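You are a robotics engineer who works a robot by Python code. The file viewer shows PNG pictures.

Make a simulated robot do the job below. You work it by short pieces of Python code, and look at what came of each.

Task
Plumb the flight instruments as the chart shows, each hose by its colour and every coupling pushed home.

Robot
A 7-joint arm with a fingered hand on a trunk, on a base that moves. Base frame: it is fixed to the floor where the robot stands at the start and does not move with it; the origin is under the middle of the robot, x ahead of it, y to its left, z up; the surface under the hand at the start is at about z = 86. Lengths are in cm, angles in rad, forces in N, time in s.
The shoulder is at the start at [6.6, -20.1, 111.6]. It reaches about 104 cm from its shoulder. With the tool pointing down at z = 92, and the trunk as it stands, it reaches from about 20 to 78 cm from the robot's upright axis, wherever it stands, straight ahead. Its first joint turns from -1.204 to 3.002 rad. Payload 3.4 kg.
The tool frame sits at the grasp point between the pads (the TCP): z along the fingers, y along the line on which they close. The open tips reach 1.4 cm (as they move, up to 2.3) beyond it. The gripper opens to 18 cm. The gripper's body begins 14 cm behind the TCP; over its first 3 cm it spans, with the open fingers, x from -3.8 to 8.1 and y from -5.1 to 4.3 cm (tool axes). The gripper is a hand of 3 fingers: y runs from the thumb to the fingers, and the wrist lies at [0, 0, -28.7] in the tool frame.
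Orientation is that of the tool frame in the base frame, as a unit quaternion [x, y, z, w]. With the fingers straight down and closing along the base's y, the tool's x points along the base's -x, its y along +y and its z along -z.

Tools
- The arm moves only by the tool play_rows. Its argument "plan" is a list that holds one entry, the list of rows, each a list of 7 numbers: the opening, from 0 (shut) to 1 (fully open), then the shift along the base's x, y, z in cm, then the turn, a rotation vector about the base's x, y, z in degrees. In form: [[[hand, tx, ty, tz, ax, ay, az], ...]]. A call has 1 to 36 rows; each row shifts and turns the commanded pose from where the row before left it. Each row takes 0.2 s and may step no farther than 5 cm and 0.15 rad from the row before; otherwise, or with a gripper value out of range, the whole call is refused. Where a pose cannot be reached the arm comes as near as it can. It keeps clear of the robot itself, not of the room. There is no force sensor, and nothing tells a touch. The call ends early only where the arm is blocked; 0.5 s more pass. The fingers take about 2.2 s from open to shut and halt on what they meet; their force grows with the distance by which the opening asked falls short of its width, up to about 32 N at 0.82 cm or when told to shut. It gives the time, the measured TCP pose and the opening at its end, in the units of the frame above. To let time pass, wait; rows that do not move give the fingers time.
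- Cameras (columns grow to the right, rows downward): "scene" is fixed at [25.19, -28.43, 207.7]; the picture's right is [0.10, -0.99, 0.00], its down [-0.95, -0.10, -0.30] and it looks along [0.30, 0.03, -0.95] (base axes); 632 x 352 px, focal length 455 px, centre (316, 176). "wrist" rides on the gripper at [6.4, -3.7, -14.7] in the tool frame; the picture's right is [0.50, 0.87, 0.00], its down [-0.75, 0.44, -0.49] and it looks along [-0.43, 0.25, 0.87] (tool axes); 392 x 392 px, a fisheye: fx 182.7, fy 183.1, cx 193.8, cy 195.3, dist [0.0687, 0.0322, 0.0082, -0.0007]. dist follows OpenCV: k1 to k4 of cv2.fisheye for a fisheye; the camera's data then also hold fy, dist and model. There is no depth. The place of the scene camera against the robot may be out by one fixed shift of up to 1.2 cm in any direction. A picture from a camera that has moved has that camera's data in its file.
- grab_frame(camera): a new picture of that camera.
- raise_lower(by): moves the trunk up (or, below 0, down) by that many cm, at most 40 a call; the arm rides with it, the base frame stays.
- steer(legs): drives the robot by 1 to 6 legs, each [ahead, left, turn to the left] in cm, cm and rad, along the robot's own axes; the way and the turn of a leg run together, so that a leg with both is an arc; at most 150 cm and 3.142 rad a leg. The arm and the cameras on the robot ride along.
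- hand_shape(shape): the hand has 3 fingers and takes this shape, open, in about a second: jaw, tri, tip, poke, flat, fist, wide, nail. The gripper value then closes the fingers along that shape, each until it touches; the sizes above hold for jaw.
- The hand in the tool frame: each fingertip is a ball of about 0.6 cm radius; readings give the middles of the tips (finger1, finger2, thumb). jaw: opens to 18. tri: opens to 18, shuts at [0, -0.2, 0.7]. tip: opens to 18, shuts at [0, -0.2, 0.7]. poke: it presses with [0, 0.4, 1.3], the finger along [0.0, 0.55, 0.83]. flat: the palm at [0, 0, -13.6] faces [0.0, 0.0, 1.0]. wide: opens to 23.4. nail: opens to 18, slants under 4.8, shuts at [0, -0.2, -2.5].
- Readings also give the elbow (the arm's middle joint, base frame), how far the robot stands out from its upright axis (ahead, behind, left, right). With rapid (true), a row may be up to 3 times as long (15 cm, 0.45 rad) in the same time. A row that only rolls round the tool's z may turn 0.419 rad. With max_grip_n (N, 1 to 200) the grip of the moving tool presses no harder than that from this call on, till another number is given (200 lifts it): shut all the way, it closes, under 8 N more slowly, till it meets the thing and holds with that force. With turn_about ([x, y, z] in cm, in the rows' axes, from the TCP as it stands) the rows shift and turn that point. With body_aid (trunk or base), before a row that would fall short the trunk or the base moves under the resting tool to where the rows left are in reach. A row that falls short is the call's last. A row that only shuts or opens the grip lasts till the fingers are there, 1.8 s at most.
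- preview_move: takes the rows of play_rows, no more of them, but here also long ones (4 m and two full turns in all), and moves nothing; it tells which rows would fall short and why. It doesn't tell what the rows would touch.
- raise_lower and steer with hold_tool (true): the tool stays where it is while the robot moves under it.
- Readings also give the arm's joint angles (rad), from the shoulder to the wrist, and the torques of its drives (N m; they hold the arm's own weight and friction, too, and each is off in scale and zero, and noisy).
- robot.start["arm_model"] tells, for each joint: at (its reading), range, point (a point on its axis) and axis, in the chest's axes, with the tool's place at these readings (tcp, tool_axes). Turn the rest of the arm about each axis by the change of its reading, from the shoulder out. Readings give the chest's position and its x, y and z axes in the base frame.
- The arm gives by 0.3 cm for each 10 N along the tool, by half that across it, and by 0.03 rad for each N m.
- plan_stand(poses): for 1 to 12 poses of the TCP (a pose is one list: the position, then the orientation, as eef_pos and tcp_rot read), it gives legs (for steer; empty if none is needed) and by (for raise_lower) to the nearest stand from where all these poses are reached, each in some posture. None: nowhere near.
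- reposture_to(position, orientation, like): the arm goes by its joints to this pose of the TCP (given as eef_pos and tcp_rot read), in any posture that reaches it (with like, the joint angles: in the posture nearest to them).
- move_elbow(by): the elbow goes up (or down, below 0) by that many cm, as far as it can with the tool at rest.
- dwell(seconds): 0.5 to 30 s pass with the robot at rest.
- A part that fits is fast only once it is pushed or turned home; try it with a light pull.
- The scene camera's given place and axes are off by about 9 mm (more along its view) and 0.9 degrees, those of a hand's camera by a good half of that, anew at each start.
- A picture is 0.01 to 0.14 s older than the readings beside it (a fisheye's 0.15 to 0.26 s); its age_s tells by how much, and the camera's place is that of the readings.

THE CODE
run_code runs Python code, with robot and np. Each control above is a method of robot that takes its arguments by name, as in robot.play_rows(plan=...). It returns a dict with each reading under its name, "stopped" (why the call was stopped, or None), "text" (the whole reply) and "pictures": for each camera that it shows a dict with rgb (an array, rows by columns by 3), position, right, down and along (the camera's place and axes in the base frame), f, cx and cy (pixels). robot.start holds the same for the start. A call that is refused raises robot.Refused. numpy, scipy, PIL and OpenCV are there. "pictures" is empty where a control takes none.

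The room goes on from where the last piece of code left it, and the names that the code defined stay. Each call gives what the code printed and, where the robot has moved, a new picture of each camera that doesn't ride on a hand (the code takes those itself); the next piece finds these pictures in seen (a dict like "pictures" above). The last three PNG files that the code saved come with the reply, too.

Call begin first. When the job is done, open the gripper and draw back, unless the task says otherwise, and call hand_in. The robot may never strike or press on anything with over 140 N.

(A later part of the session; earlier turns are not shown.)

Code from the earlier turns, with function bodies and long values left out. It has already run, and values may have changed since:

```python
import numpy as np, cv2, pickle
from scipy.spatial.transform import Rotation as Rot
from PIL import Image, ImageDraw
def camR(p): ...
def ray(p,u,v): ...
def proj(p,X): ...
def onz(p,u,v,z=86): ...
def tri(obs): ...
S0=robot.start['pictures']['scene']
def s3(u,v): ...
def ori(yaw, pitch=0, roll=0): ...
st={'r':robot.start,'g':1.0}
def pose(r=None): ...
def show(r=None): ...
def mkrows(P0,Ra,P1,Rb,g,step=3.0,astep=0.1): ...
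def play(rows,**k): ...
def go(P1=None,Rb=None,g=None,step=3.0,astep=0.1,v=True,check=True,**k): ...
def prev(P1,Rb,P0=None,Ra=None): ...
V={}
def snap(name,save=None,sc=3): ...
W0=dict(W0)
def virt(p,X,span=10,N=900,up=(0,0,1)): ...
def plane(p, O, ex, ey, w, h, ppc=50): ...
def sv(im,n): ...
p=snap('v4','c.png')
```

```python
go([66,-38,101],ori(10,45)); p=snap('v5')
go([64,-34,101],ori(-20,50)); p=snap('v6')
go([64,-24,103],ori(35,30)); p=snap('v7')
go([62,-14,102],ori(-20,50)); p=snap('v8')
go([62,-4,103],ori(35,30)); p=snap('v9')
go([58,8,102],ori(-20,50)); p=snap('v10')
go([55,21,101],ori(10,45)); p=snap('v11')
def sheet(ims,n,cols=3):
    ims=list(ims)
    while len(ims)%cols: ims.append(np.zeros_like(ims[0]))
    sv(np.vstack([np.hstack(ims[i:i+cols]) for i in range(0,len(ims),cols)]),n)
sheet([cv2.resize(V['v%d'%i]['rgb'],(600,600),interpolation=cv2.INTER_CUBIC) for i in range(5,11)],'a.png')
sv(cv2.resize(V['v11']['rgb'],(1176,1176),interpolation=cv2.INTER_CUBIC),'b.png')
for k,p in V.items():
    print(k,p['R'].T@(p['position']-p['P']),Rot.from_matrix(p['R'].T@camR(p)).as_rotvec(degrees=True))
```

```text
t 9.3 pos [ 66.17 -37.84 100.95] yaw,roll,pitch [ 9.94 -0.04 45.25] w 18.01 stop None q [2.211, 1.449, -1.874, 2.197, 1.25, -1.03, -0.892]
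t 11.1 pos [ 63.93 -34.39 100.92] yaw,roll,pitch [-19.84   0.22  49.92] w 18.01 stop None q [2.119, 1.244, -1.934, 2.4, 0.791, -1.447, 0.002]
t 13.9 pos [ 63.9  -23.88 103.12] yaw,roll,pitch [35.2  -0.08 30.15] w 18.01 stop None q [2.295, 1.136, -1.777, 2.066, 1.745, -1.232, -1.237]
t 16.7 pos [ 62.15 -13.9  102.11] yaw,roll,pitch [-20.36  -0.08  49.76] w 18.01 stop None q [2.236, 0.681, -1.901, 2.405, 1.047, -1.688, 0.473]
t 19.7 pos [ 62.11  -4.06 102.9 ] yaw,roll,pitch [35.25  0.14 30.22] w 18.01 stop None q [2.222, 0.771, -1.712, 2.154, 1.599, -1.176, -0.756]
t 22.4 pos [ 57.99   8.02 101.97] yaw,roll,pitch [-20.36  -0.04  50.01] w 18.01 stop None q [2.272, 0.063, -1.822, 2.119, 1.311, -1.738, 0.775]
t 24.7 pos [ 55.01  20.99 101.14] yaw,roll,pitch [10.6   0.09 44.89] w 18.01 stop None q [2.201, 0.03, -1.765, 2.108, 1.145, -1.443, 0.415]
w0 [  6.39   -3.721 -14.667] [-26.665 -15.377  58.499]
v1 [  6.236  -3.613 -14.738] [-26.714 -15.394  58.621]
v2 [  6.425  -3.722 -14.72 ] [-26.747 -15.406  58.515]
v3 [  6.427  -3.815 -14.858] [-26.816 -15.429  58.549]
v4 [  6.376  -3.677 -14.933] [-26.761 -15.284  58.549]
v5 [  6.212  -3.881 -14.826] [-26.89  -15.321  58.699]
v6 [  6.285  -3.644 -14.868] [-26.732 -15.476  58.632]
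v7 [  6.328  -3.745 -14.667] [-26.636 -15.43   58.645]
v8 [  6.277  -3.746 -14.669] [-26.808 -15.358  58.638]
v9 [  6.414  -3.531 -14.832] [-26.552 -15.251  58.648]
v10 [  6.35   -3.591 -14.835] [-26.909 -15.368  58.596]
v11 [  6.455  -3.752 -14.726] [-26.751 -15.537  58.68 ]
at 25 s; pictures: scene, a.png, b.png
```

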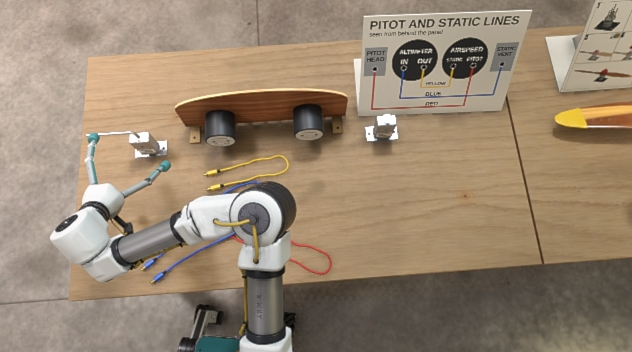

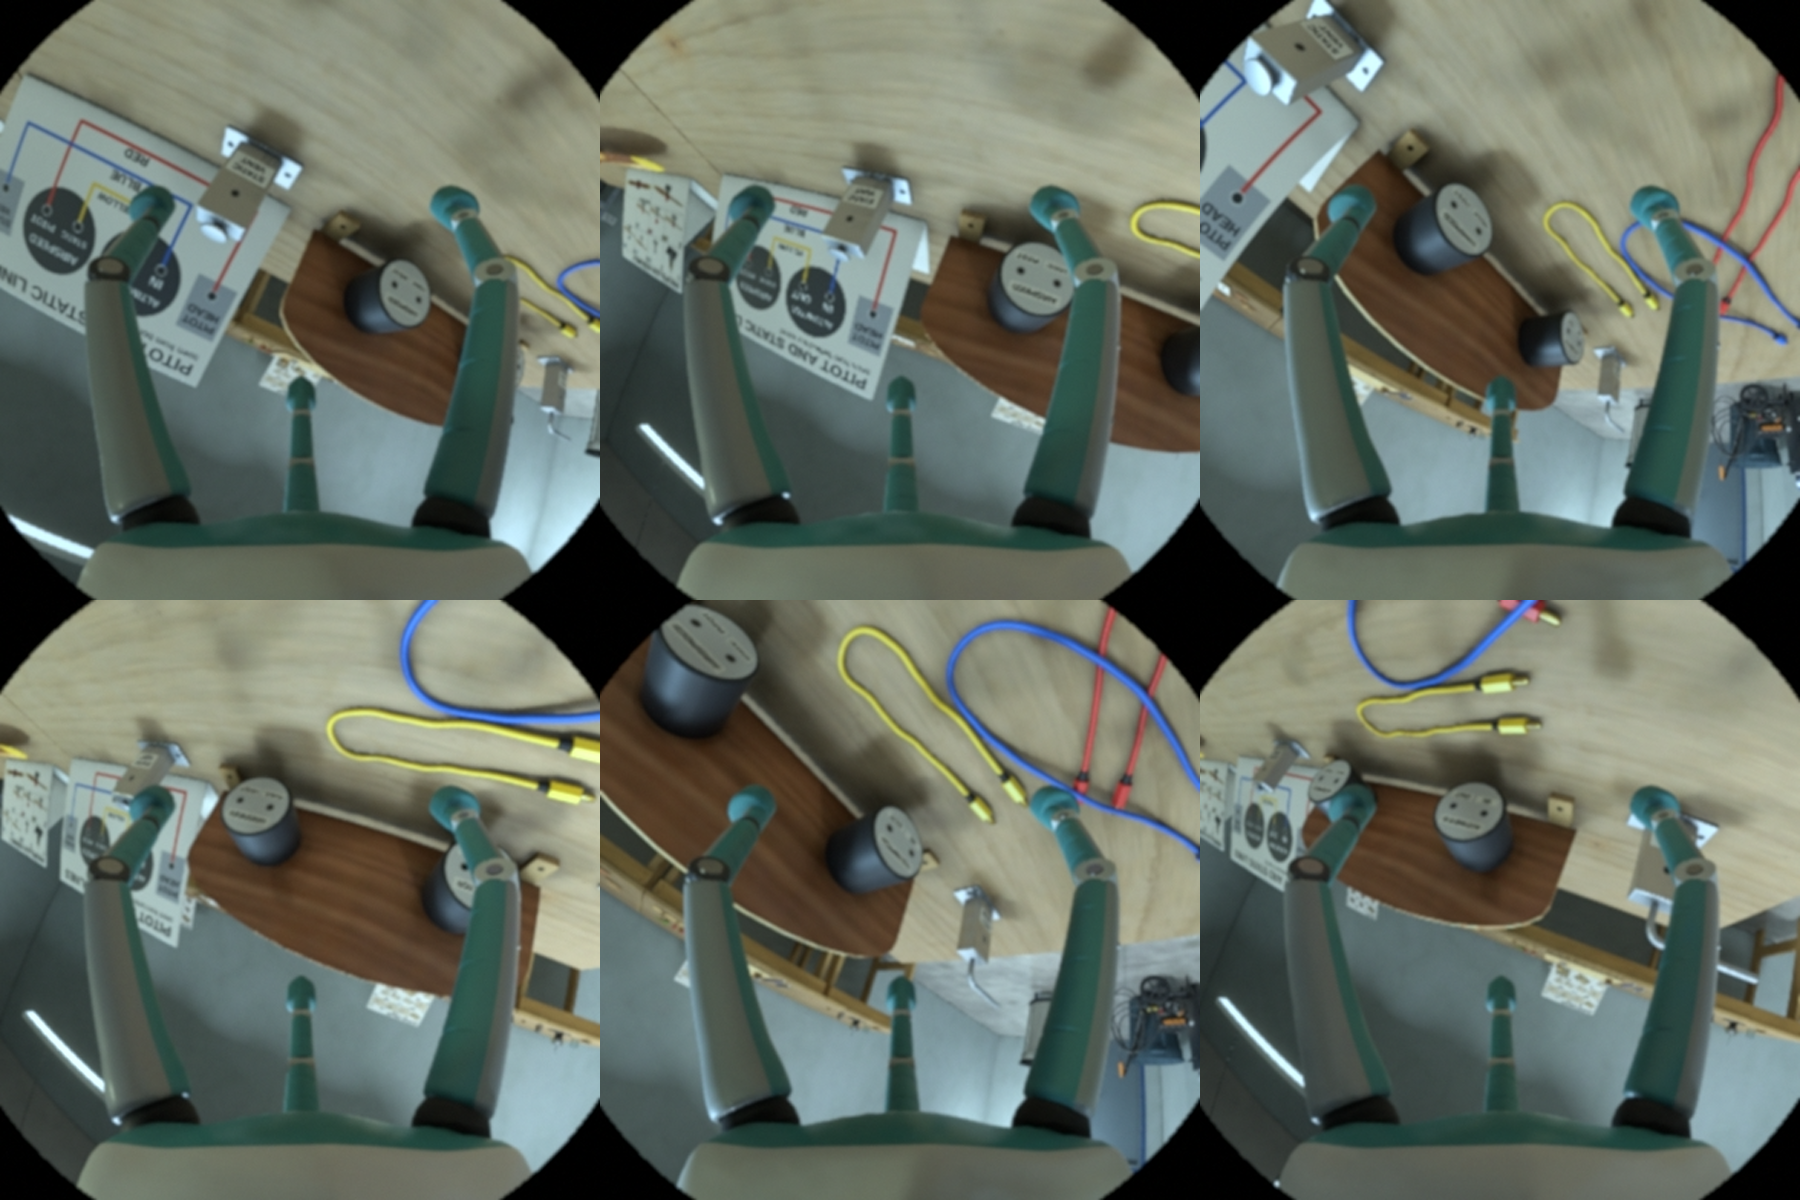

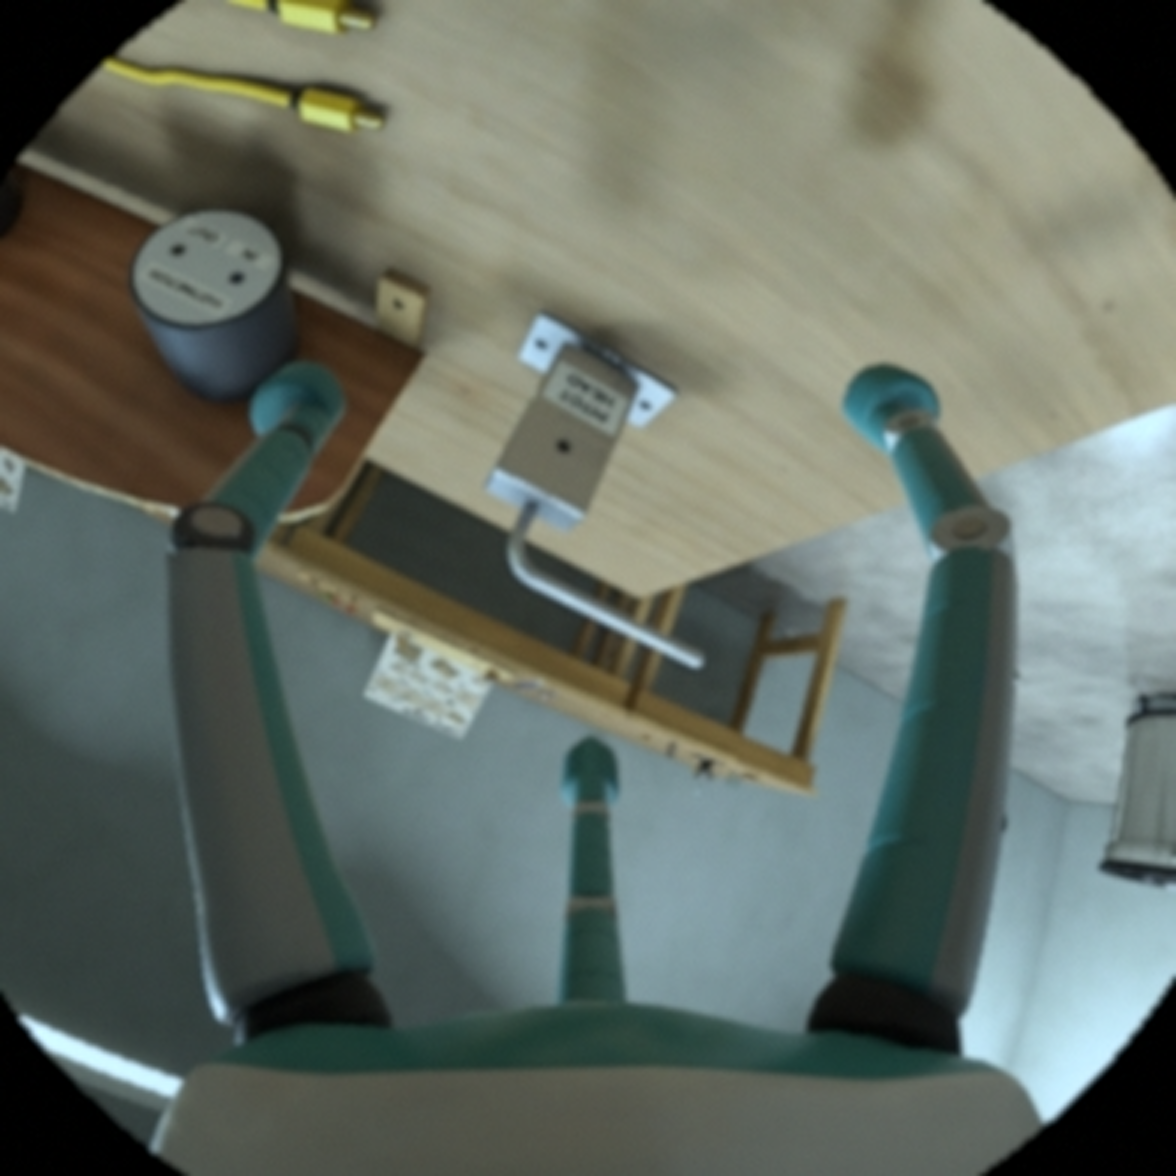

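```python
go([52,12,108],ori(40,10)); p=snap('v12')
print(prev([58,3,98],ori(100,0)))
go([58,3,101],ori(100,0)); p=snap('v13')
print(st['r']['text'])
sheet([cv2.resize(V['v%d'%i]['rgb'],(900,900),interpolation=cv2.INTER_CUBIC) for i in range(12,14)],'a.png',2)
```

```text
t 27.1 pos [ 51.94  12.09 107.74] yaw,roll,pitch [39.93 -0.02 10.13] w 18.01 stop None q [2.194, 0.248, -1.456, 1.819, 1.934, -1.566, -0.649]
every row is in reach
fingertips at the last pose, as now bent (base frame): [[54.7, -6.1, 97.4], [51.9, 10.2, 97.4], [67.5, 4.6, 97.5]]
t 29.9 pos [ 57.94   2.88 101.19] yaw,roll,pitch [99.98 -0.09  0.07] w 18.01 stop None q [1.976, 0.33, -1.424, 1.7, 1.843, -1.763, -1.902]
t: 29.9
eef_pos: [57.94, 2.88, 101.19]
tcp_rot: [0.766, -0.643, 0.0, -0.001]
grip_width: 18.01
shape: jaw
fingertips: [[8.31, 4.83, 0.69], [-8.3, 4.78, 0.72], [0.0, -9.59, 0.77]]
joint angles: [1.976, 0.33, -1.424, 1.7, 1.843, -1.763, -1.902]
joint torques: [19.29, 1.25, 8.59, -4.57, -0.3, 0.09, -0.07]
elbow: [42.39, -29.62, 122.44]
joints allow a turn about the tool's z of: [5.411, -1.047]
trunk travel left (down, up): [-22.6, 31.7]
robot x, y, heading: [-0.03, -0.08, 0.001]
stands out: [68.3, 25.6, 23.9, 36.6]
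chest position: [4.71, -0.3, 112.66]
chest axes: [[0.9889, 0.0004, -0.1485], [0.0, 1.0, 0.0025], [0.1485, -0.0024, 0.9889]]
at 30 s; pictures: scene, a.png
```

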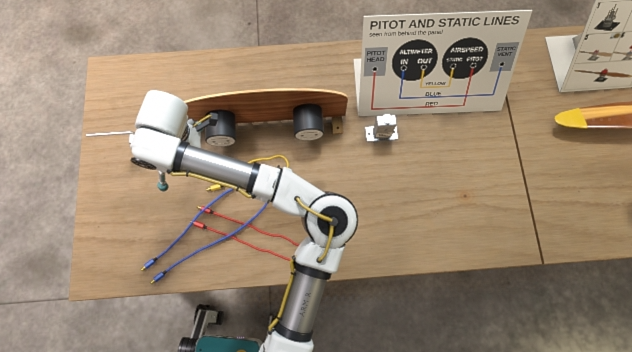

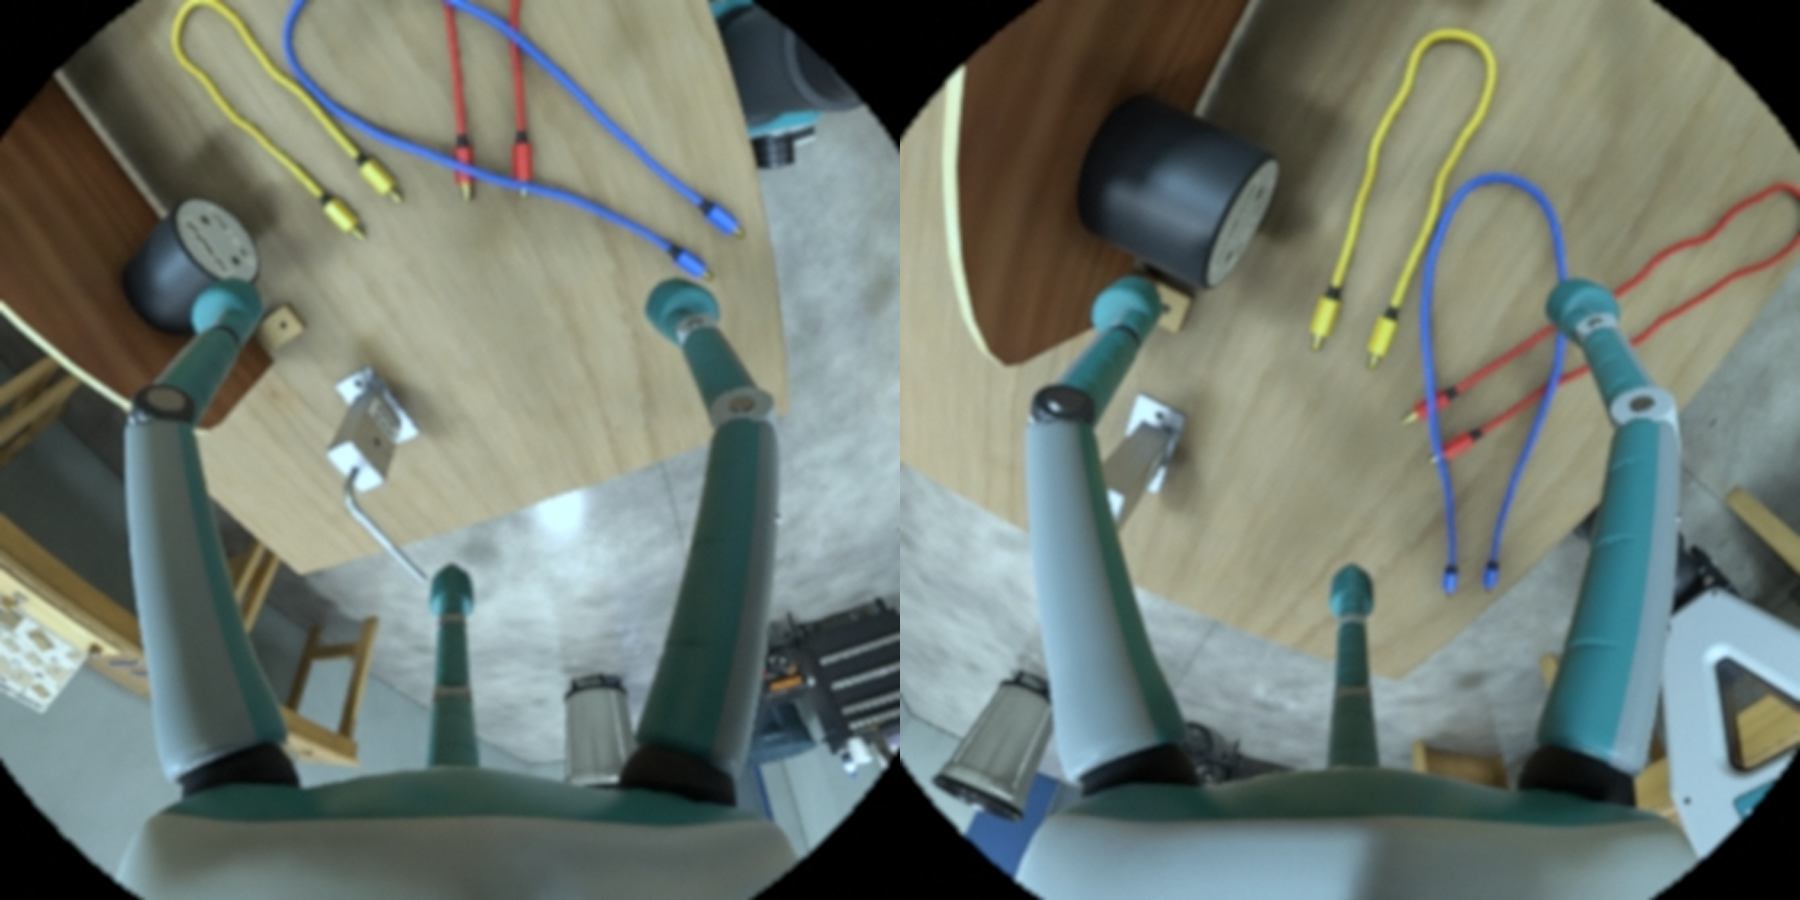

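```python
go([47,6,99],ori(70,0)); p=snap('v14')
go([35,13,99],ori(130,0)); p=snap('v15')
sheet([cv2.resize(V['v%d'%i]['rgb'],(900,900),interpolation=cv2.INTER_CUBIC) for i in range(14,16)],'a.png',2)
def s6(u,v): return (((u%600)+.5)*392/600-.5,((v%600)+.5)*392/600-.5)
def s9(u,v): return (((u%900)+.5)*392/900-.5,((v%900)+.5)*392/900-.5)
L={}
L['IN']=tri([(V['v1'],*s3(559,429)),(V['v11'],*s3(237,278)),(V['v4'],*s3(882,634))])
L['OUT']=tri([(V['v1'],*s3(502,398)),(V['v11'],*s3(177,250)),(V['v4'],*s3(840,607))])
L['STA']=tri([(V['v1'],*s3(206,250)),(V['v4'],*s3(526,420)),(V['v9'],*s6(730,658))])
L['PIT']=tri([(V['v1'],*s3(158,227)),(V['v4'],*s3(454,381)),(V['v9'],*s6(691,622))])
L['VENT']=tri([(V['v4'],*s3(119,218)),(V['v5'],*s6(235,193)),(V['v6'],*s6(850,218))])
L['HEAD']=tri([(V['v1'],*s3(803,575)),(V['v11'],*s3(563,446)),(V['v12'],*s9(376,441))])
L['fL']=tri([(V['v1'],*s3(652,439)),(V['v11'],*s3(398,304)),(V['v12'],*s9(283,324))])
L['fR']=tri([(V['v4'],*s3(389,293)),(V['v5'],*s6(342,225)),(V['v7'],*s6(1410,148))])
L['hR']=tri([(V['v11'],*s3(541,344)),(V['v12'],*s9(360,384)),(V['v13'],*s9(1160,414))])
L['vL']=tri([(V['v4'],*s3(259,190)),(V['v5'],*s6(288,175)),(V['v7'],*s6(1365,70))])
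L['cH']=tri([(V['v4'],*s3(167,465)),(V['v5'],*s6(212,296)),(V['v7'],*s6(1241,198))])
L['cI']=tri([(V['v4'],*s3(80,418)),(V['v5'],*s6(161,270)),(V['v6'],*s6(829,296))])
for k,v in L.items(): print(k,v)
```

```text
t 31.7 pos [47.03  5.96 98.96] yaw,roll,pitch [70.05 -0.22 -0.29] w 18.01 stop None q [2.025, 0.339, -1.438, 2.018, 1.927, -1.658, -1.079]
t 34.4 pos [35.13 13.01 98.96] yaw,roll,pitch [129.69   0.3    0.11] w 18.01 stop None q [1.962, 0.129, -1.283, 2.155, 1.951, -1.696, -1.752]
IN (array([67.592,  3.052, 92.376]), [array([ 0.3, -0. ]), array([-0.3,  0.1]), array([-0.1, -0.1])])
OUT (array([68.323, -0.712, 92.344]), [array([ 0. , -0.2]), array([0. , 0.2]), array([0. , 0.1])])
STA (array([ 71.576, -20.692,  92.263]), [array([-0.6, -1.6]), array([ 1.7, -0.1]), array([-2.2,  2. ])])
PIT (array([ 72.443, -24.542,  92.175]), [array([-1.2, -1.5]), array([ 0.7, -0.2]), array([-0.3,  2.8])])
VENT (array([ 75.546, -43.388,  92.414]), [array([-0.6,  0.1]), array([-0.1, -0.6]), array([0.6, 0.3])])
HEAD (array([63.484, 21.31 , 92.855]), [array([ 1.2, -0.1]), array([-0.8, -1. ]), array([-0.8,  0.8])])
fL (array([69.432, 10.019, 87.15 ]), [array([ 1.2, -0.6]), array([-1.4, -1.3]), array([-0.9,  1.6])])
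fR (array([ 77.163, -30.294,  86.616]), [array([ 0.6, -0.7]), array([1.3, 0.4]), array([-2. , -0.2])])
hR (array([65.62 , 18.16 , 86.167]), [array([ 0.2, -3.2]), array([-1.4, -0.6]), array([-2.1,  2.8])])
vL (array([ 76.17 , -39.384,  86.221]), [array([ 0.1, -0.1]), array([ 1.1, -0.3]), array([-1.4, -0. ])])
cH (array([ 89.389, -38.356,  99.009]), [array([0.5, 0. ]), array([ 1.9, -0.4]), array([-3.2, -0.4])])
cI (array([ 91.138, -46.444,  99.009]), [array([-1.1, -0.1]), array([-0.5, -0.6]), array([1.3, 0.4])])
at 34 s; pictures: scene, a.png
```

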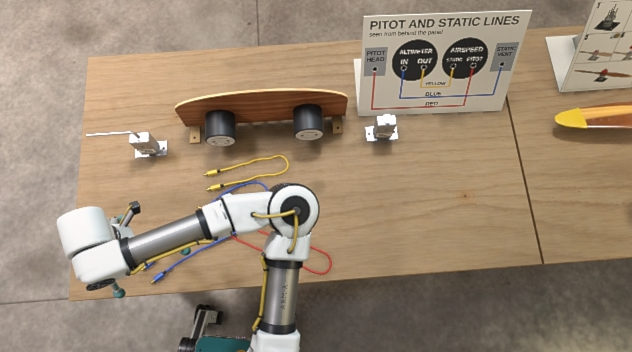

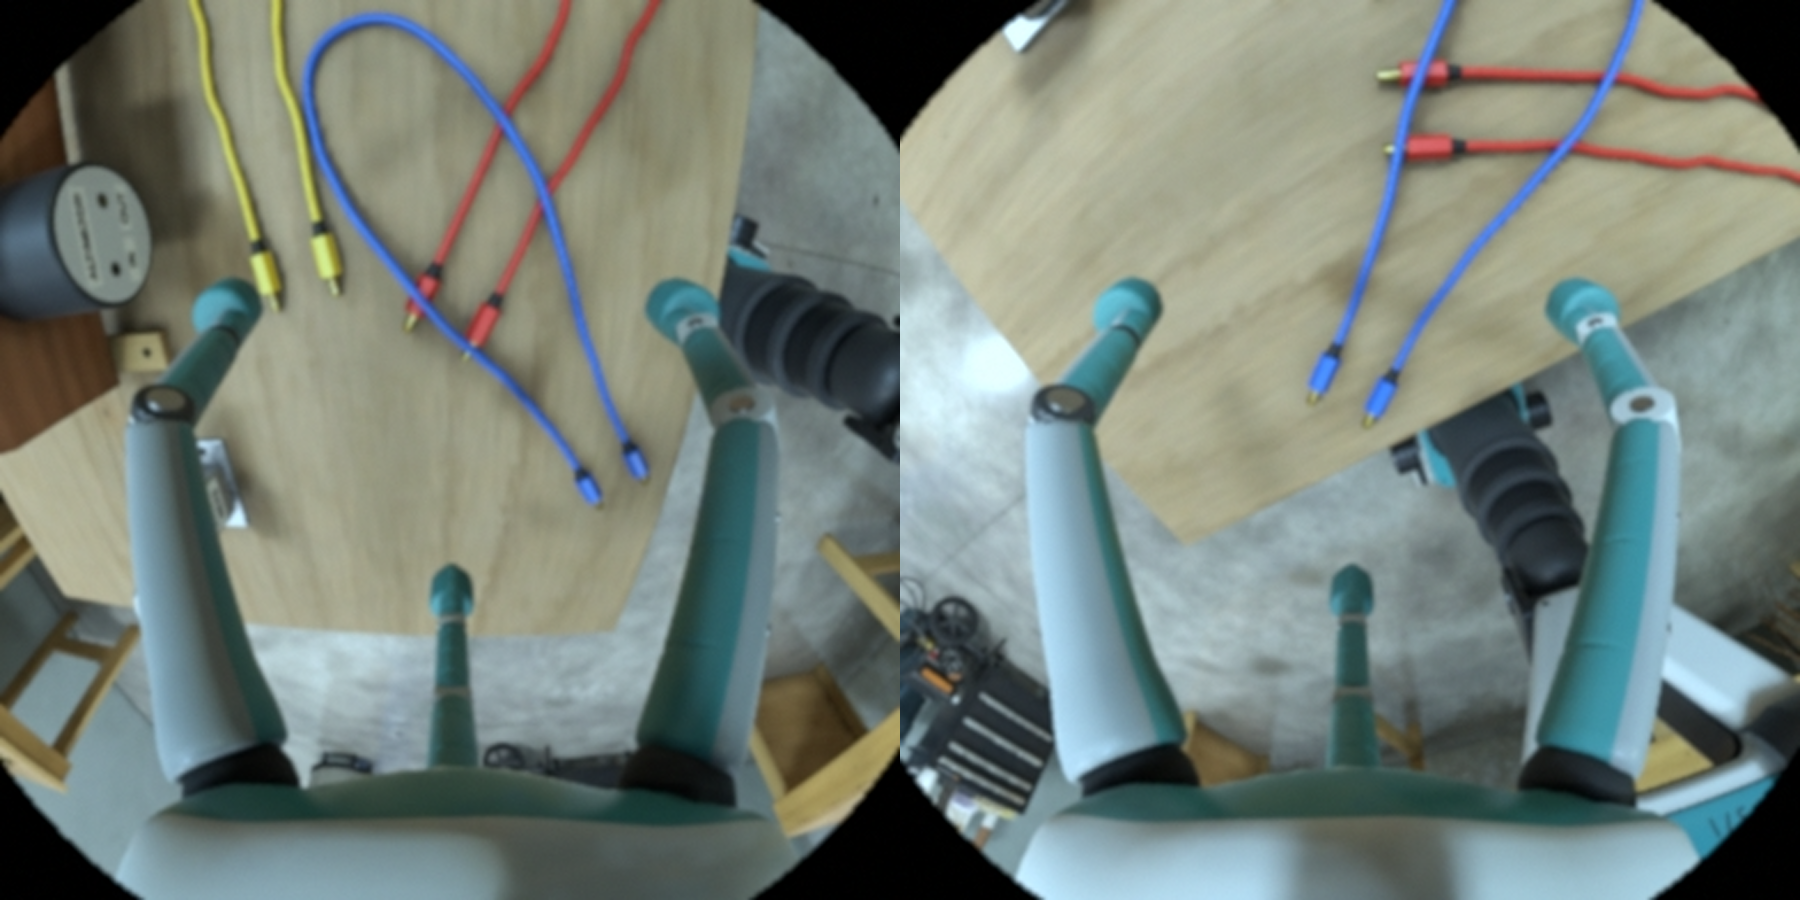

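```python
from scipy.optimize import least_squares
from scipy import ndimage as ndi
def blob(p,u,v,rad=3,sig=1.3):
    g=p['rgb'].astype(np.float32).mean(2)
    r=ndi.gaussian_laplace(np.log(g+10),sig)*sig**2
    iu,iv=int(round(u)),int(round(v))
    if not(rad+2<iu<389-rad and rad+2<iv<389-rad): return None
    w=r[iv-rad:iv+rad+1,iu-rad:iu+rad+1]; j,i=np.unravel_index(w.argmax(),w.shape); j+=iv-rad; i+=iu-rad
    gx=(r[j,i+1]-r[j,i-1])/2; gy=(r[j+1,i]-r[j-1,i])/2
    H=np.array([[r[j,i+1]-2*r[j,i]+r[j,i-1],(r[j+1,i+1]-r[j+1,i-1]-r[j-1,i+1]+r[j-1,i-1])/4],[0,r[j+1,i]-2*r[j,i]+r[j-1,i]]]); H[1,0]=H[0,1]
    ev=np.linalg.eigvalsh(H)
    if ev[1]>=0: return None
    d=-np.linalg.solve(H,[gx,gy])
    if np.abs(d).max()>1: return None
    return i+d[0],j+d[1],r[j,i],ev[1]/ev[0]
man={'IN':[('v1',s3(559,429)),('v11',s3(237,278)),('v4',s3(882,634)),('v14',s9(116,268)),('v12',s9(236,251))],
'OUT':[('v1',s3(502,398)),('v11',s3(177,250)),('v4',s3(840,607)),('v14',s9(102,200)),('v12',s9(204,219))],
'STA':[('v1',s3(206,250)),('v4',s3(526,420)),('v9',s6(730,658))],
'PIT':[('v1',s3(158,227)),('v4',s3(454,381)),('v9',s6(691,622)),('v6',s6(1020,270))],
'VENT':[('v4',s3(119,218)),('v5',s6(235,193)),('v6',s6(850,218)),('v7',s6(1299,47))],
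'HEAD':[('v1',s3(803,575)),('v11',s3(563,446)),('v12',s9(376,441))],
'fL':[('v1',s3(652,439)),('v11',s3(398,304)),('v12',s9(283,324)),('v14',s9(146,352)),('w0',s3(428,520))],
'fR':[('v4',s3(389,293)),('v5',s6(342,225)),('v7',s6(1410,148))],
'hR':[('v11',s3(541,344)),('v12',s9(360,384)),('v13',s9(1160,414)),('w0',s3(514,523))],
'vL':[('v4',s3(259,190)),('v5',s6(288,175)),('v7',s6(1365,70))],
'cH':[('v4',s3(167,465)),('v5',s6(212,296)),('v7',s6(1241,198))],
'cI':[('v4',s3(80,418)),('v5',s6(161,270)),('v6',s6(829,296))]}
obs=[]
for k,l in man.items():
    for vn,(u,v) in l:
        b=blob(V[vn],u,v,2)
        if b: obs.append((k,vn,b[0],b[1]))
        else: print('miss',k,vn)
TC0=np.array([6.36,-3.70,-14.78]); RC0=Rot.from_rotvec([-26.75,-15.39,58.6],degrees=True).as_matrix()
def cal(p,x,src='cam'):
    q=dict(p)
    if src=='cam': C=camR(p); c=p['position']
    else: C=p['R']@RC0; c=p['P']+p['R']@TC0
    q['position']=c+C@x[:3]; C=C@Rot.from_rotvec(x[3:6]).as_matrix()
    q['right'],q['down'],q['along']=C.T; return q
def BA(obs,src='cam',X0=None):
    names=sorted({o[0] for o in obs}); X0=X0 or {k:L[k][0] for k in names}
    def f(z):
        cams={vn:cal(V[vn],z[:6],src) for vn in {o[1] for o in obs}}
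        return np.concatenate([proj(cams[vn],z[6+3*names.index(k):9+3*names.index(k)])-[u,v] for k,vn,u,v in obs])
    s=least_squares(f,np.r_[np.zeros(6),np.concatenate([X0[k] for k in names])],loss='soft_l1',f_scale=0.5)
    res=s.fun.reshape(-1,2); cov=np.linalg.pinv(s.jac.T@s.jac)*np.mean(res**2)
    print(src,'rms',np.sqrt(np.mean(res**2)),'med',np.median(np.abs(res)),'x',s.x[:3],np.degrees(s.x[3:6]),'sd',np.sqrt(np.diag(cov))[:3],np.degrees(np.sqrt(np.diag(cov))[3:6]))
    return s.x[:6],{k:s.x[6+3*i:9+3*i] for i,k in enumerate(names)},res
xc,LM,res=BA(obs,'cam'); xt,LMt,rest=BA(obs,'tcp')
for k in LM: print(k,LM[k],LMt[k])
```

```text
cam rms 0.637433587571693 med 0.21915449145853216 x [ 0.003  1.253 -0.913] [ 0.702 -0.431 -0.137] sd [0.207 0.335 0.106] [0.29  0.303 0.175]
tcp rms 0.6300789056958799 med 0.17688609708179115 x [ 0.114  0.493 -0.958] [-0.037 -0.827 -0.162] sd [0.215 0.263 0.102] [0.262 0.314 0.142]
HEAD [63.741 21.602 93.53 ] [63.957 21.506 93.11 ]
IN [66.946  2.749 93.56 ] [67.149  2.484 93.124]
OUT [67.678 -1.008 93.557] [67.838 -1.28  93.122]
PIT [ 71.455 -24.686  93.776] [ 71.606 -24.949  93.255]
STA [ 71.018 -20.962  93.552] [ 71.124 -21.238  93.14 ]
VENT [ 74.952 -43.513  93.638] [ 74.802 -43.681  93.247]
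cH [ 89.346 -38.826 100.281] [ 88.998 -39.076 100.071]
cI [ 90.237 -46.594 100.317] [ 89.875 -46.771 100.072]
fL [69.798  9.882 87.749] [70.085  9.718 87.332]
fR [ 76.571 -30.569  87.941] [ 76.515 -30.77   87.654]
hR [65.79  18.242 87.252] [66.072 18.169 86.884]
vL [ 75.795 -39.754  87.371] [ 75.767 -39.893  87.001]
at 34 s; pictures: none, as the robot has not moved
```

```python
for o,r in zip(obs,res):
    if np.abs(r).max()>0.7: print(o[:2],r)
# finger mask
stack=np.stack([p['rgb'].astype(np.float32) for p in V.values()]); 
fm=np.zeros((392,392),np.uint8)
for poly in [[(255,370),(345,360),(345,430),(265,550),(300,750),(400,980),(220,1030),(160,700),(165,510),(245,430)],[(840,360),(945,360),(945,430),(1020,510),(1020,750),(970,1030),(820,990),(900,720),(925,540),(840,430)],[(555,735),(625,735),(635,1020),(550,1020)],[(100,1176),(190,1030),(600,990),(1000,1030),(1080,1176)]]:
    cv2.fillPoly(fm,[np.int32(np.array(poly)/3)],1)
fm=cv2.dilate(fm,np.ones((7,7),np.uint8))
uu,vv=np.meshgrid(np.arange(392),np.arange(392)); fm[np.hypot(uu-193.8,vv-195.3)>225]=1
tiles=[];cand=[]
for k in LM:
    for vn,p in V.items():
        q=cal(p,xc); u,v=proj(q,LM[k])
        if not(6<u<385 and 6<v<385) or fm[int(v),int(u)]: continue
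        b=blob(p,u,v,3)
        if b is None or b[2]<0.06 or b[3]<0.3: continue
        cand.append((k,vn,b[0],b[1]))
        M=np.array([[5,0,60-5*b[0]],[0,5,60-5*b[1]]]); t=cv2.warpAffine(p['rgb'],M,(120,120),flags=cv2.INTER_CUBIC)
        cv2.circle(t,(60,60),1,(255,0,0),-1); cv2.putText(t,f'{len(cand)-1} {k} {vn}',(2,12),0,0.42,(255,255,0),1); tiles.append(t)
sheet(tiles,'a.png',12)
```

```text
('IN', 'v12') [-3.069  3.43 ]
('PIT', 'v1') [-1.19 -0.51]
('VENT', 'v4') [1.163 0.528]
('VENT', 'v7') [ 0.023 -0.85 ]
('hR', 'v13') [-1.267  0.1  ]
('vL', 'v7') [-0.082 -0.919]
('cH', 'v7') [-0.643 -1.477]
at 34 s; pictures: a.png
```

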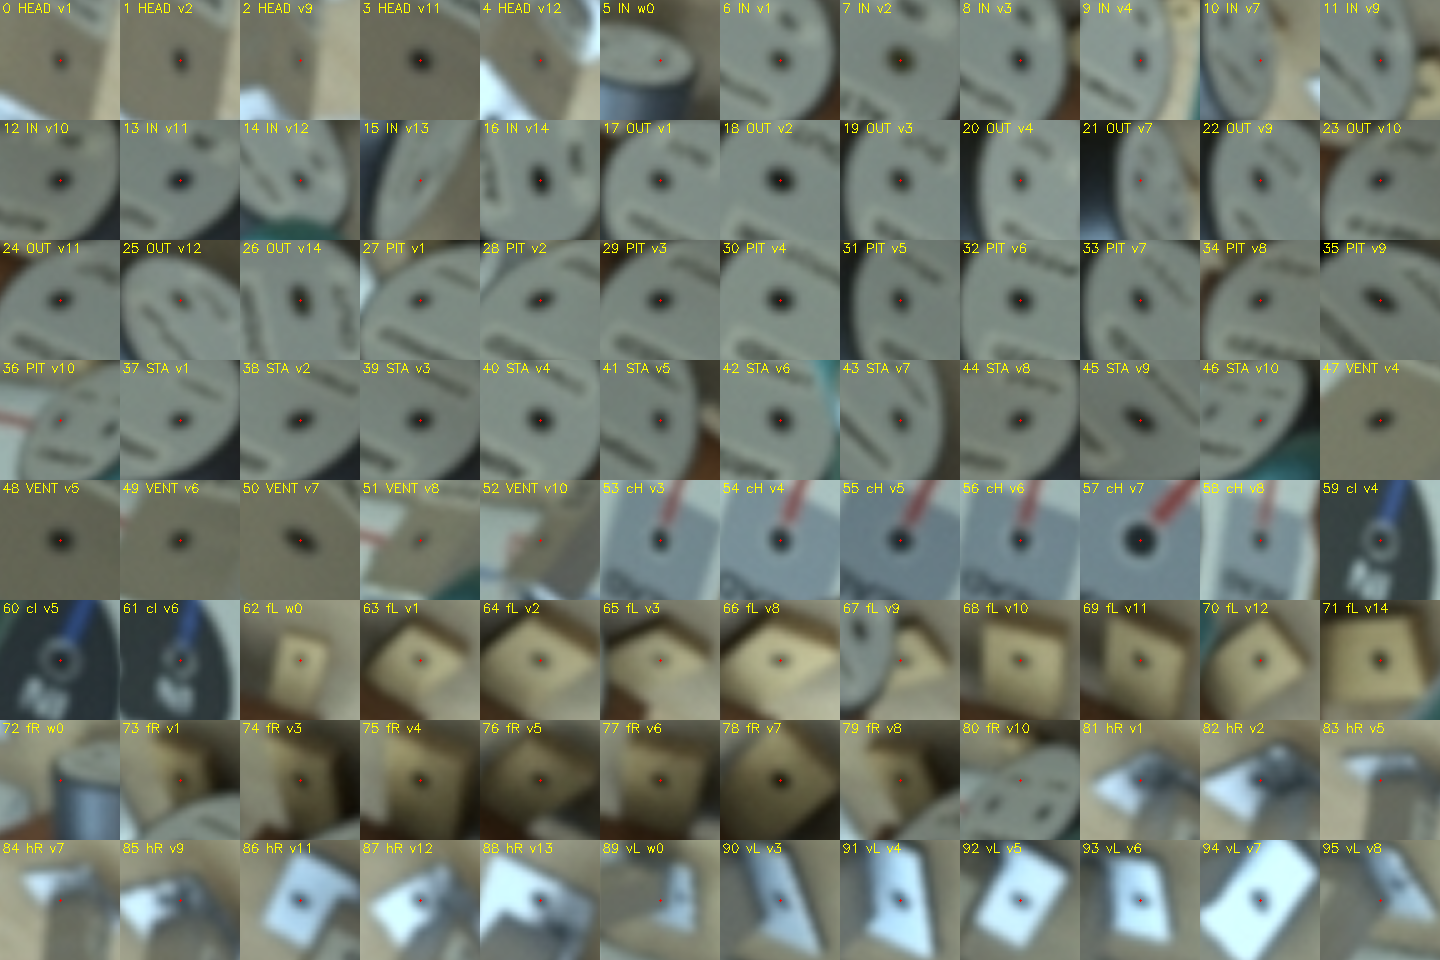

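```python
bad={2,5,10,15,21,36,52,67,72,80,81,82,83,84,85,89,95,62}
obs=[c for i,c in enumerate(cand) if i not in bad]
man2={'y1':[('v1',s3(639,292)),('v11',s3(297,100)),('v12',s9(327,199)),('v13',s9(1333,293)),('v14',s9(258,246))],
'y2':[('v1',s3(665,232)),('v12',s9(363,159)),('v13',s9(1392,314)),('v14',s9(319,228))],
'r1':[('v1',s3(812,156)),('v12',s9(462,140)),('v13',s9(1451,394)),('v14',s9(434,271)),('v15',s9(1455,72))],
'r2':[('v1',s3(921,108)),('v12',s9(521,136)),('v13',s9(1476,435)),('v14',s9(496,301)),('v15',s9(1460,147))],
'b1':[('w0',s3(640,226)),('v12',s9(677,252)),('v14',s9(583,473)),('v15',s9(1334,351))],
'b2':[('w0',s3(630,178)),('v12',s9(706,205)),('v14',s9(630,446)),('v15',s9(1392,376))]}
def blobmax(p,u,v):
    q=dict(p); m=p['rgb'].max(2); q['rgb']=np.stack([m]*3,2); return blob(q,u,v,2,1.8)
for k,l in man2.items():
    oo=[]
    for vn,(u,v) in l:
        b=blobmax(V[vn],u,v)
        if b: oo.append((k,vn,b[0],b[1]))
        else: print('miss',k,vn)
    obs+=oo; LM[k]=tri([(cal(V[vn],xc),u,v) for _,vn,u,v in oo])[0]
xc,LM,res=BA(obs,'cam',LM); xt,LMt,rest=BA(obs,'tcp',LM)
def BA2(obs,src,X0,sp=0.06,sr=0.08,spx=0.25):
    names=sorted({o[0] for o in obs}); vs=sorted({o[1] for o in obs}); n=len(names)
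    ki=np.array([names.index(o[0]) for o in obs]); vi=np.array([vs.index(o[1]) for o in obs]); uv=np.array([o[2:] for o in obs])
    wt=np.array([0.4 if o[0] in man2 else 1 for o in obs])
    def f(z):
        X=z[6:6+3*n].reshape(-1,3); D=z[6+3*n:].reshape(-1,6); r=np.zeros((len(obs),2))
        for j,vn in enumerate(vs):
            q=cal(cal(V[vn],z[:6],src),D[j]); m=vi==j; r[m]=proj(q,X[ki[m]])-uv[m]
        return np.r_[(r*wt[:,None]).ravel()/spx,(D/([sp]*3+[np.radians(sr)]*3)).ravel()]
    s=least_squares(f,np.r_[np.zeros(6),np.concatenate([X0[k] for k in names]),np.zeros(6*len(vs))],loss='soft_l1',f_scale=2)
    cov=np.linalg.pinv(s.jac.T@s.jac); res=s.fun[:2*len(obs)].reshape(-1,2)*spx
    print(src,'cost',s.cost,'rms',np.sqrt(np.mean(res**2)),'x',s.x[:3],np.degrees(s.x[3:6]),'sd',np.sqrt(np.diag(cov))[:3],np.degrees(np.sqrt(np.diag(cov))[3:6]))
    return s.x[:6],{k:s.x[6+3*i:9+3*i] for i,k in enumerate(names)},res,dict(zip(vs,s.x[6+3*n:].reshape(-1,6)))
xc,LM,res,Dc=BA2(obs,'cam',LM); xt,LMt,rest,Dt=BA2(obs,'tcp',LM)
for k in LM: print(k,LM[k],LMt[k])
for k in Dc: print(k,Dc[k][:3],np.degrees(Dc[k][3:]),Dt[k][:3],np.degrees(Dt[k][3:]))
```

```text
miss r2 v1
cam rms 0.4888378802054837 med 0.27873706349267025 x [-0.135  0.472 -0.832] [ 0.06  -0.374 -0.297] sd [0.081 0.116 0.053] [0.158 0.134 0.071]
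tcp rms 0.47209544120846725 med 0.21893515661595586 x [-0.002  0.216 -0.941] [-0.326 -0.647 -0.148] sd [0.076 0.11  0.05 ] [0.149 0.12  0.063]
cam cost 45.95223453744715 rms 0.12344193803448503 x [ 0.024  0.182 -0.81 ] [-0.295 -0.755 -0.339] sd [0.068 0.138 0.075] [0.119 0.121 0.073]
tcp cost 46.2682321754004 rms 0.13327305012482107 x [ 0.095  0.129 -0.877] [-0.402 -0.831 -0.234] sd [0.068 0.135 0.075] [0.115 0.119 0.074]
HEAD [63.942 21.31  93.027] [63.918 21.358 93.044]
IN [67.15   2.458 93.045] [67.126  2.48  93.024]
OUT [67.785 -1.301 93.053] [67.757 -1.283 93.025]
PIT [ 71.824 -24.97   93.068] [ 71.7   -24.926  93.023]
STA [ 71.176 -21.215  93.068] [ 71.059 -21.18   93.031]
VENT [ 74.968 -43.784  93.139] [ 74.798 -43.71   93.078]
b1 [35.017 14.074 87.084] [35.013 14.121 87.067]
b2 [32.03  11.025 87.235] [32.023 11.072 87.219]
cH [ 89.292 -39.145  99.975] [ 89.09  -39.11   99.928]
cI [ 90.334 -46.85   99.984] [ 90.125 -46.801  99.925]
fL [70.037  9.622 87.317] [69.998  9.654 87.321]
fR [ 76.92  -30.793  87.342] [ 76.784 -30.736  87.308]
hR [65.986 17.994 86.891] [66.047 18.073 86.813]
r1 [48.877  1.463 86.53 ] [48.853  1.483 86.497]
r2 [44.675  2.534 86.491] [44.672  2.564 86.548]
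vL [ 76.079 -39.992  86.773] [ 75.929 -39.915  86.725]
y1 [60.6    1.197 86.799] [60.594  1.223 86.733]
y2 [56.623 -0.304 86.556] [56.615 -0.27  86.449]
v1 [ 0.011 -0.029 -0.123] [ 0.099 -0.033  0.058] [ 0.007  0.017 -0.04 ] [ 0.029 -0.031  0.054]
v10 [-0.025 -0.005  0.007] [-0.011 -0.002 -0.021] [0.046 0.071 0.022] [-0.083  0.063  0.004]
v11 [-0.001  0.007 -0.005] [-0.009 -0.019  0.01 ] [-0.027 -0.02  -0.011] [ 0.011 -0.055  0.028]
v12 [ 0.003 -0.02   0.03 ] [ 0.017 -0.018  0.043] [ 0.015  0.004 -0.047] [ 0.02  -0.016  0.047]
v13 [ 0.004  0.015 -0.017] [-0.015 -0.015  0.029] [ 0.034  0.016 -0.003] [-0.017  0.021  0.037]
v14 [0.013 0.077 0.088] [-0.043  0.062 -0.047] [-0.046  0.061  0.085] [-0.031  0.001 -0.074]
v15 [-0.007 -0.039 -0.013] [ 0.034  0.003 -0.02 ] [-0.036 -0.026  0.006] [ 0.014 -0.021 -0.029]
v2 [-0.046 -0.024 -0.036] [ 0.02  -0.059  0.003] [-0.054 -0.079 -0.008] [ 0.049 -0.031 -0.043]
v3 [0.009 0.007 0.059] [-0.044 -0.007  0.067] [-0.025 -0.025  0.01 ] [-0.01  -0.037  0.025]
v4 [0.062 0.044 0.023] [-0.039 -0.015  0.073] [ 0.15   0.065 -0.049] [-0.021  0.009  0.025]
v5 [ 0.062 -0.032 -0.004] [ 0.022  0.055 -0.017] [ 0.013 -0.     0.005] [-0.003  0.017  0.012]
v6 [-0.005 -0.009  0.062] [-0.03   0.024 -0.065] [-0.001  0.027  0.026] [-0.05   0.015 -0.033]
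v7 [-0.005 -0.027 -0.133] [ 0.049 -0.094  0.069] [-0.014 -0.096 -0.035] [ 0.055 -0.075  0.077]
v8 [0.003 0.018 0.033] [-0.072  0.195 -0.145] [-0.016 -0.007  0.104] [-0.047  0.148 -0.103]
v9 [-0.122  0.059  0.001] [-0.026 -0.044 -0.08 ] [ 0.004  0.017 -0.005] [ 0.001  0.021 -0.032]
w0 [ 0.018 -0.026 -0.022] [0.058 0.026 0.014] [-0.    -0.037 -0.029] [ 0.083  0.004 -0.005]
at 34 s; pictures: none, as the robot has not moved
```

```python
XH=(xc+xt)/2
TC=TC0+RC0@XH[:3]; RC=RC0@Rot.from_rotvec(XH[3:]).as_matrix()
print(TC)
def toolpose(p):
    # mean of the two noisy readings of the tool pose
    Rc=camR(p); U,_,Vt=np.linalg.svd(Rc); Rc=U@Vt
    R1=Rc@RC0.T; P1=p['position']-R1@TC0
    R=Rot.from_matrix(np.stack([R1,p['R']])).mean().as_matrix()
    return (P1+p['P'])/2,R
def cam(p):
    q=dict(p); P,R=toolpose(p); q['P'],q['R']=P,R; q['position']=P+R@TC; q['right'],q['down'],q['along']=(R@RC).T; return q
def tcam(p):
    q=dict(p); q['position']=TC; q['right'],q['down'],q['along']=RC.T; return q
def grid(im,w,h,ppc,O=(0,0),stepc=1):
    im=im.copy(); ov=im.copy()
    for x in np.arange(np.ceil((O[0]-w/2)/stepc)*stepc,O[0]+w/2,stepc):
        u=int(round((x-O[0]+w/2)*ppc)); cv2.line(ov,(u,0),(u,im.shape[0]),(255,255,255),1); cv2.putText(im,'%g'%x,(u+2,12),0,0.4,(0,0,0),1); cv2.putText(ov,'%g'%x,(u+2,12),0,0.4,(0,0,0),1)
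    for y in np.arange(np.ceil((O[1]-h/2)/stepc)*stepc,O[1]+h/2,stepc):
        v=int(round((h/2-(y-O[1]))*ppc)); cv2.line(ov,(0,v),(im.shape[1],v),(255,255,255),1); cv2.putText(im,'%g'%y,(2,v-2),0,0.4,(0,0,0),1); cv2.putText(ov,'%g'%y,(2,v-2),0,0.4,(0,0,0),1)
    return cv2.addWeighted(im,0.7,ov,0.3,0)
def top(p,x,y,z=86.65,w=10,h=10,ppc=60):
    return grid(plane(cam(p),[x,y,z],[1,0,0],[0,1,0],w,h,ppc),w,h,ppc,(x,y))
sheet([top(V['v13'],58,2),top(V['v14'],58,2),top(V['v1'],58,2),top(V['v14'],47,4),top(V['v15'],47,4),top(V['v15'],32,14)],'a.png')
p=tcam(V['v15']); im=cv2.resize(p['rgb'],(1176,1176),interpolation=cv2.INTER_CUBIC)
for t in p['tips']:
    u,v=(proj(p,t)+.5)*3-.5; cv2.circle(im,(int(u),int(v)),int(0.6/np.linalg.norm(t-TC)*183*3),(255,0,0),1)
sv(im,'b.png')
```

```text
[  6.632  -3.789 -15.591]
at 34 s; pictures: a.png, b.png
```

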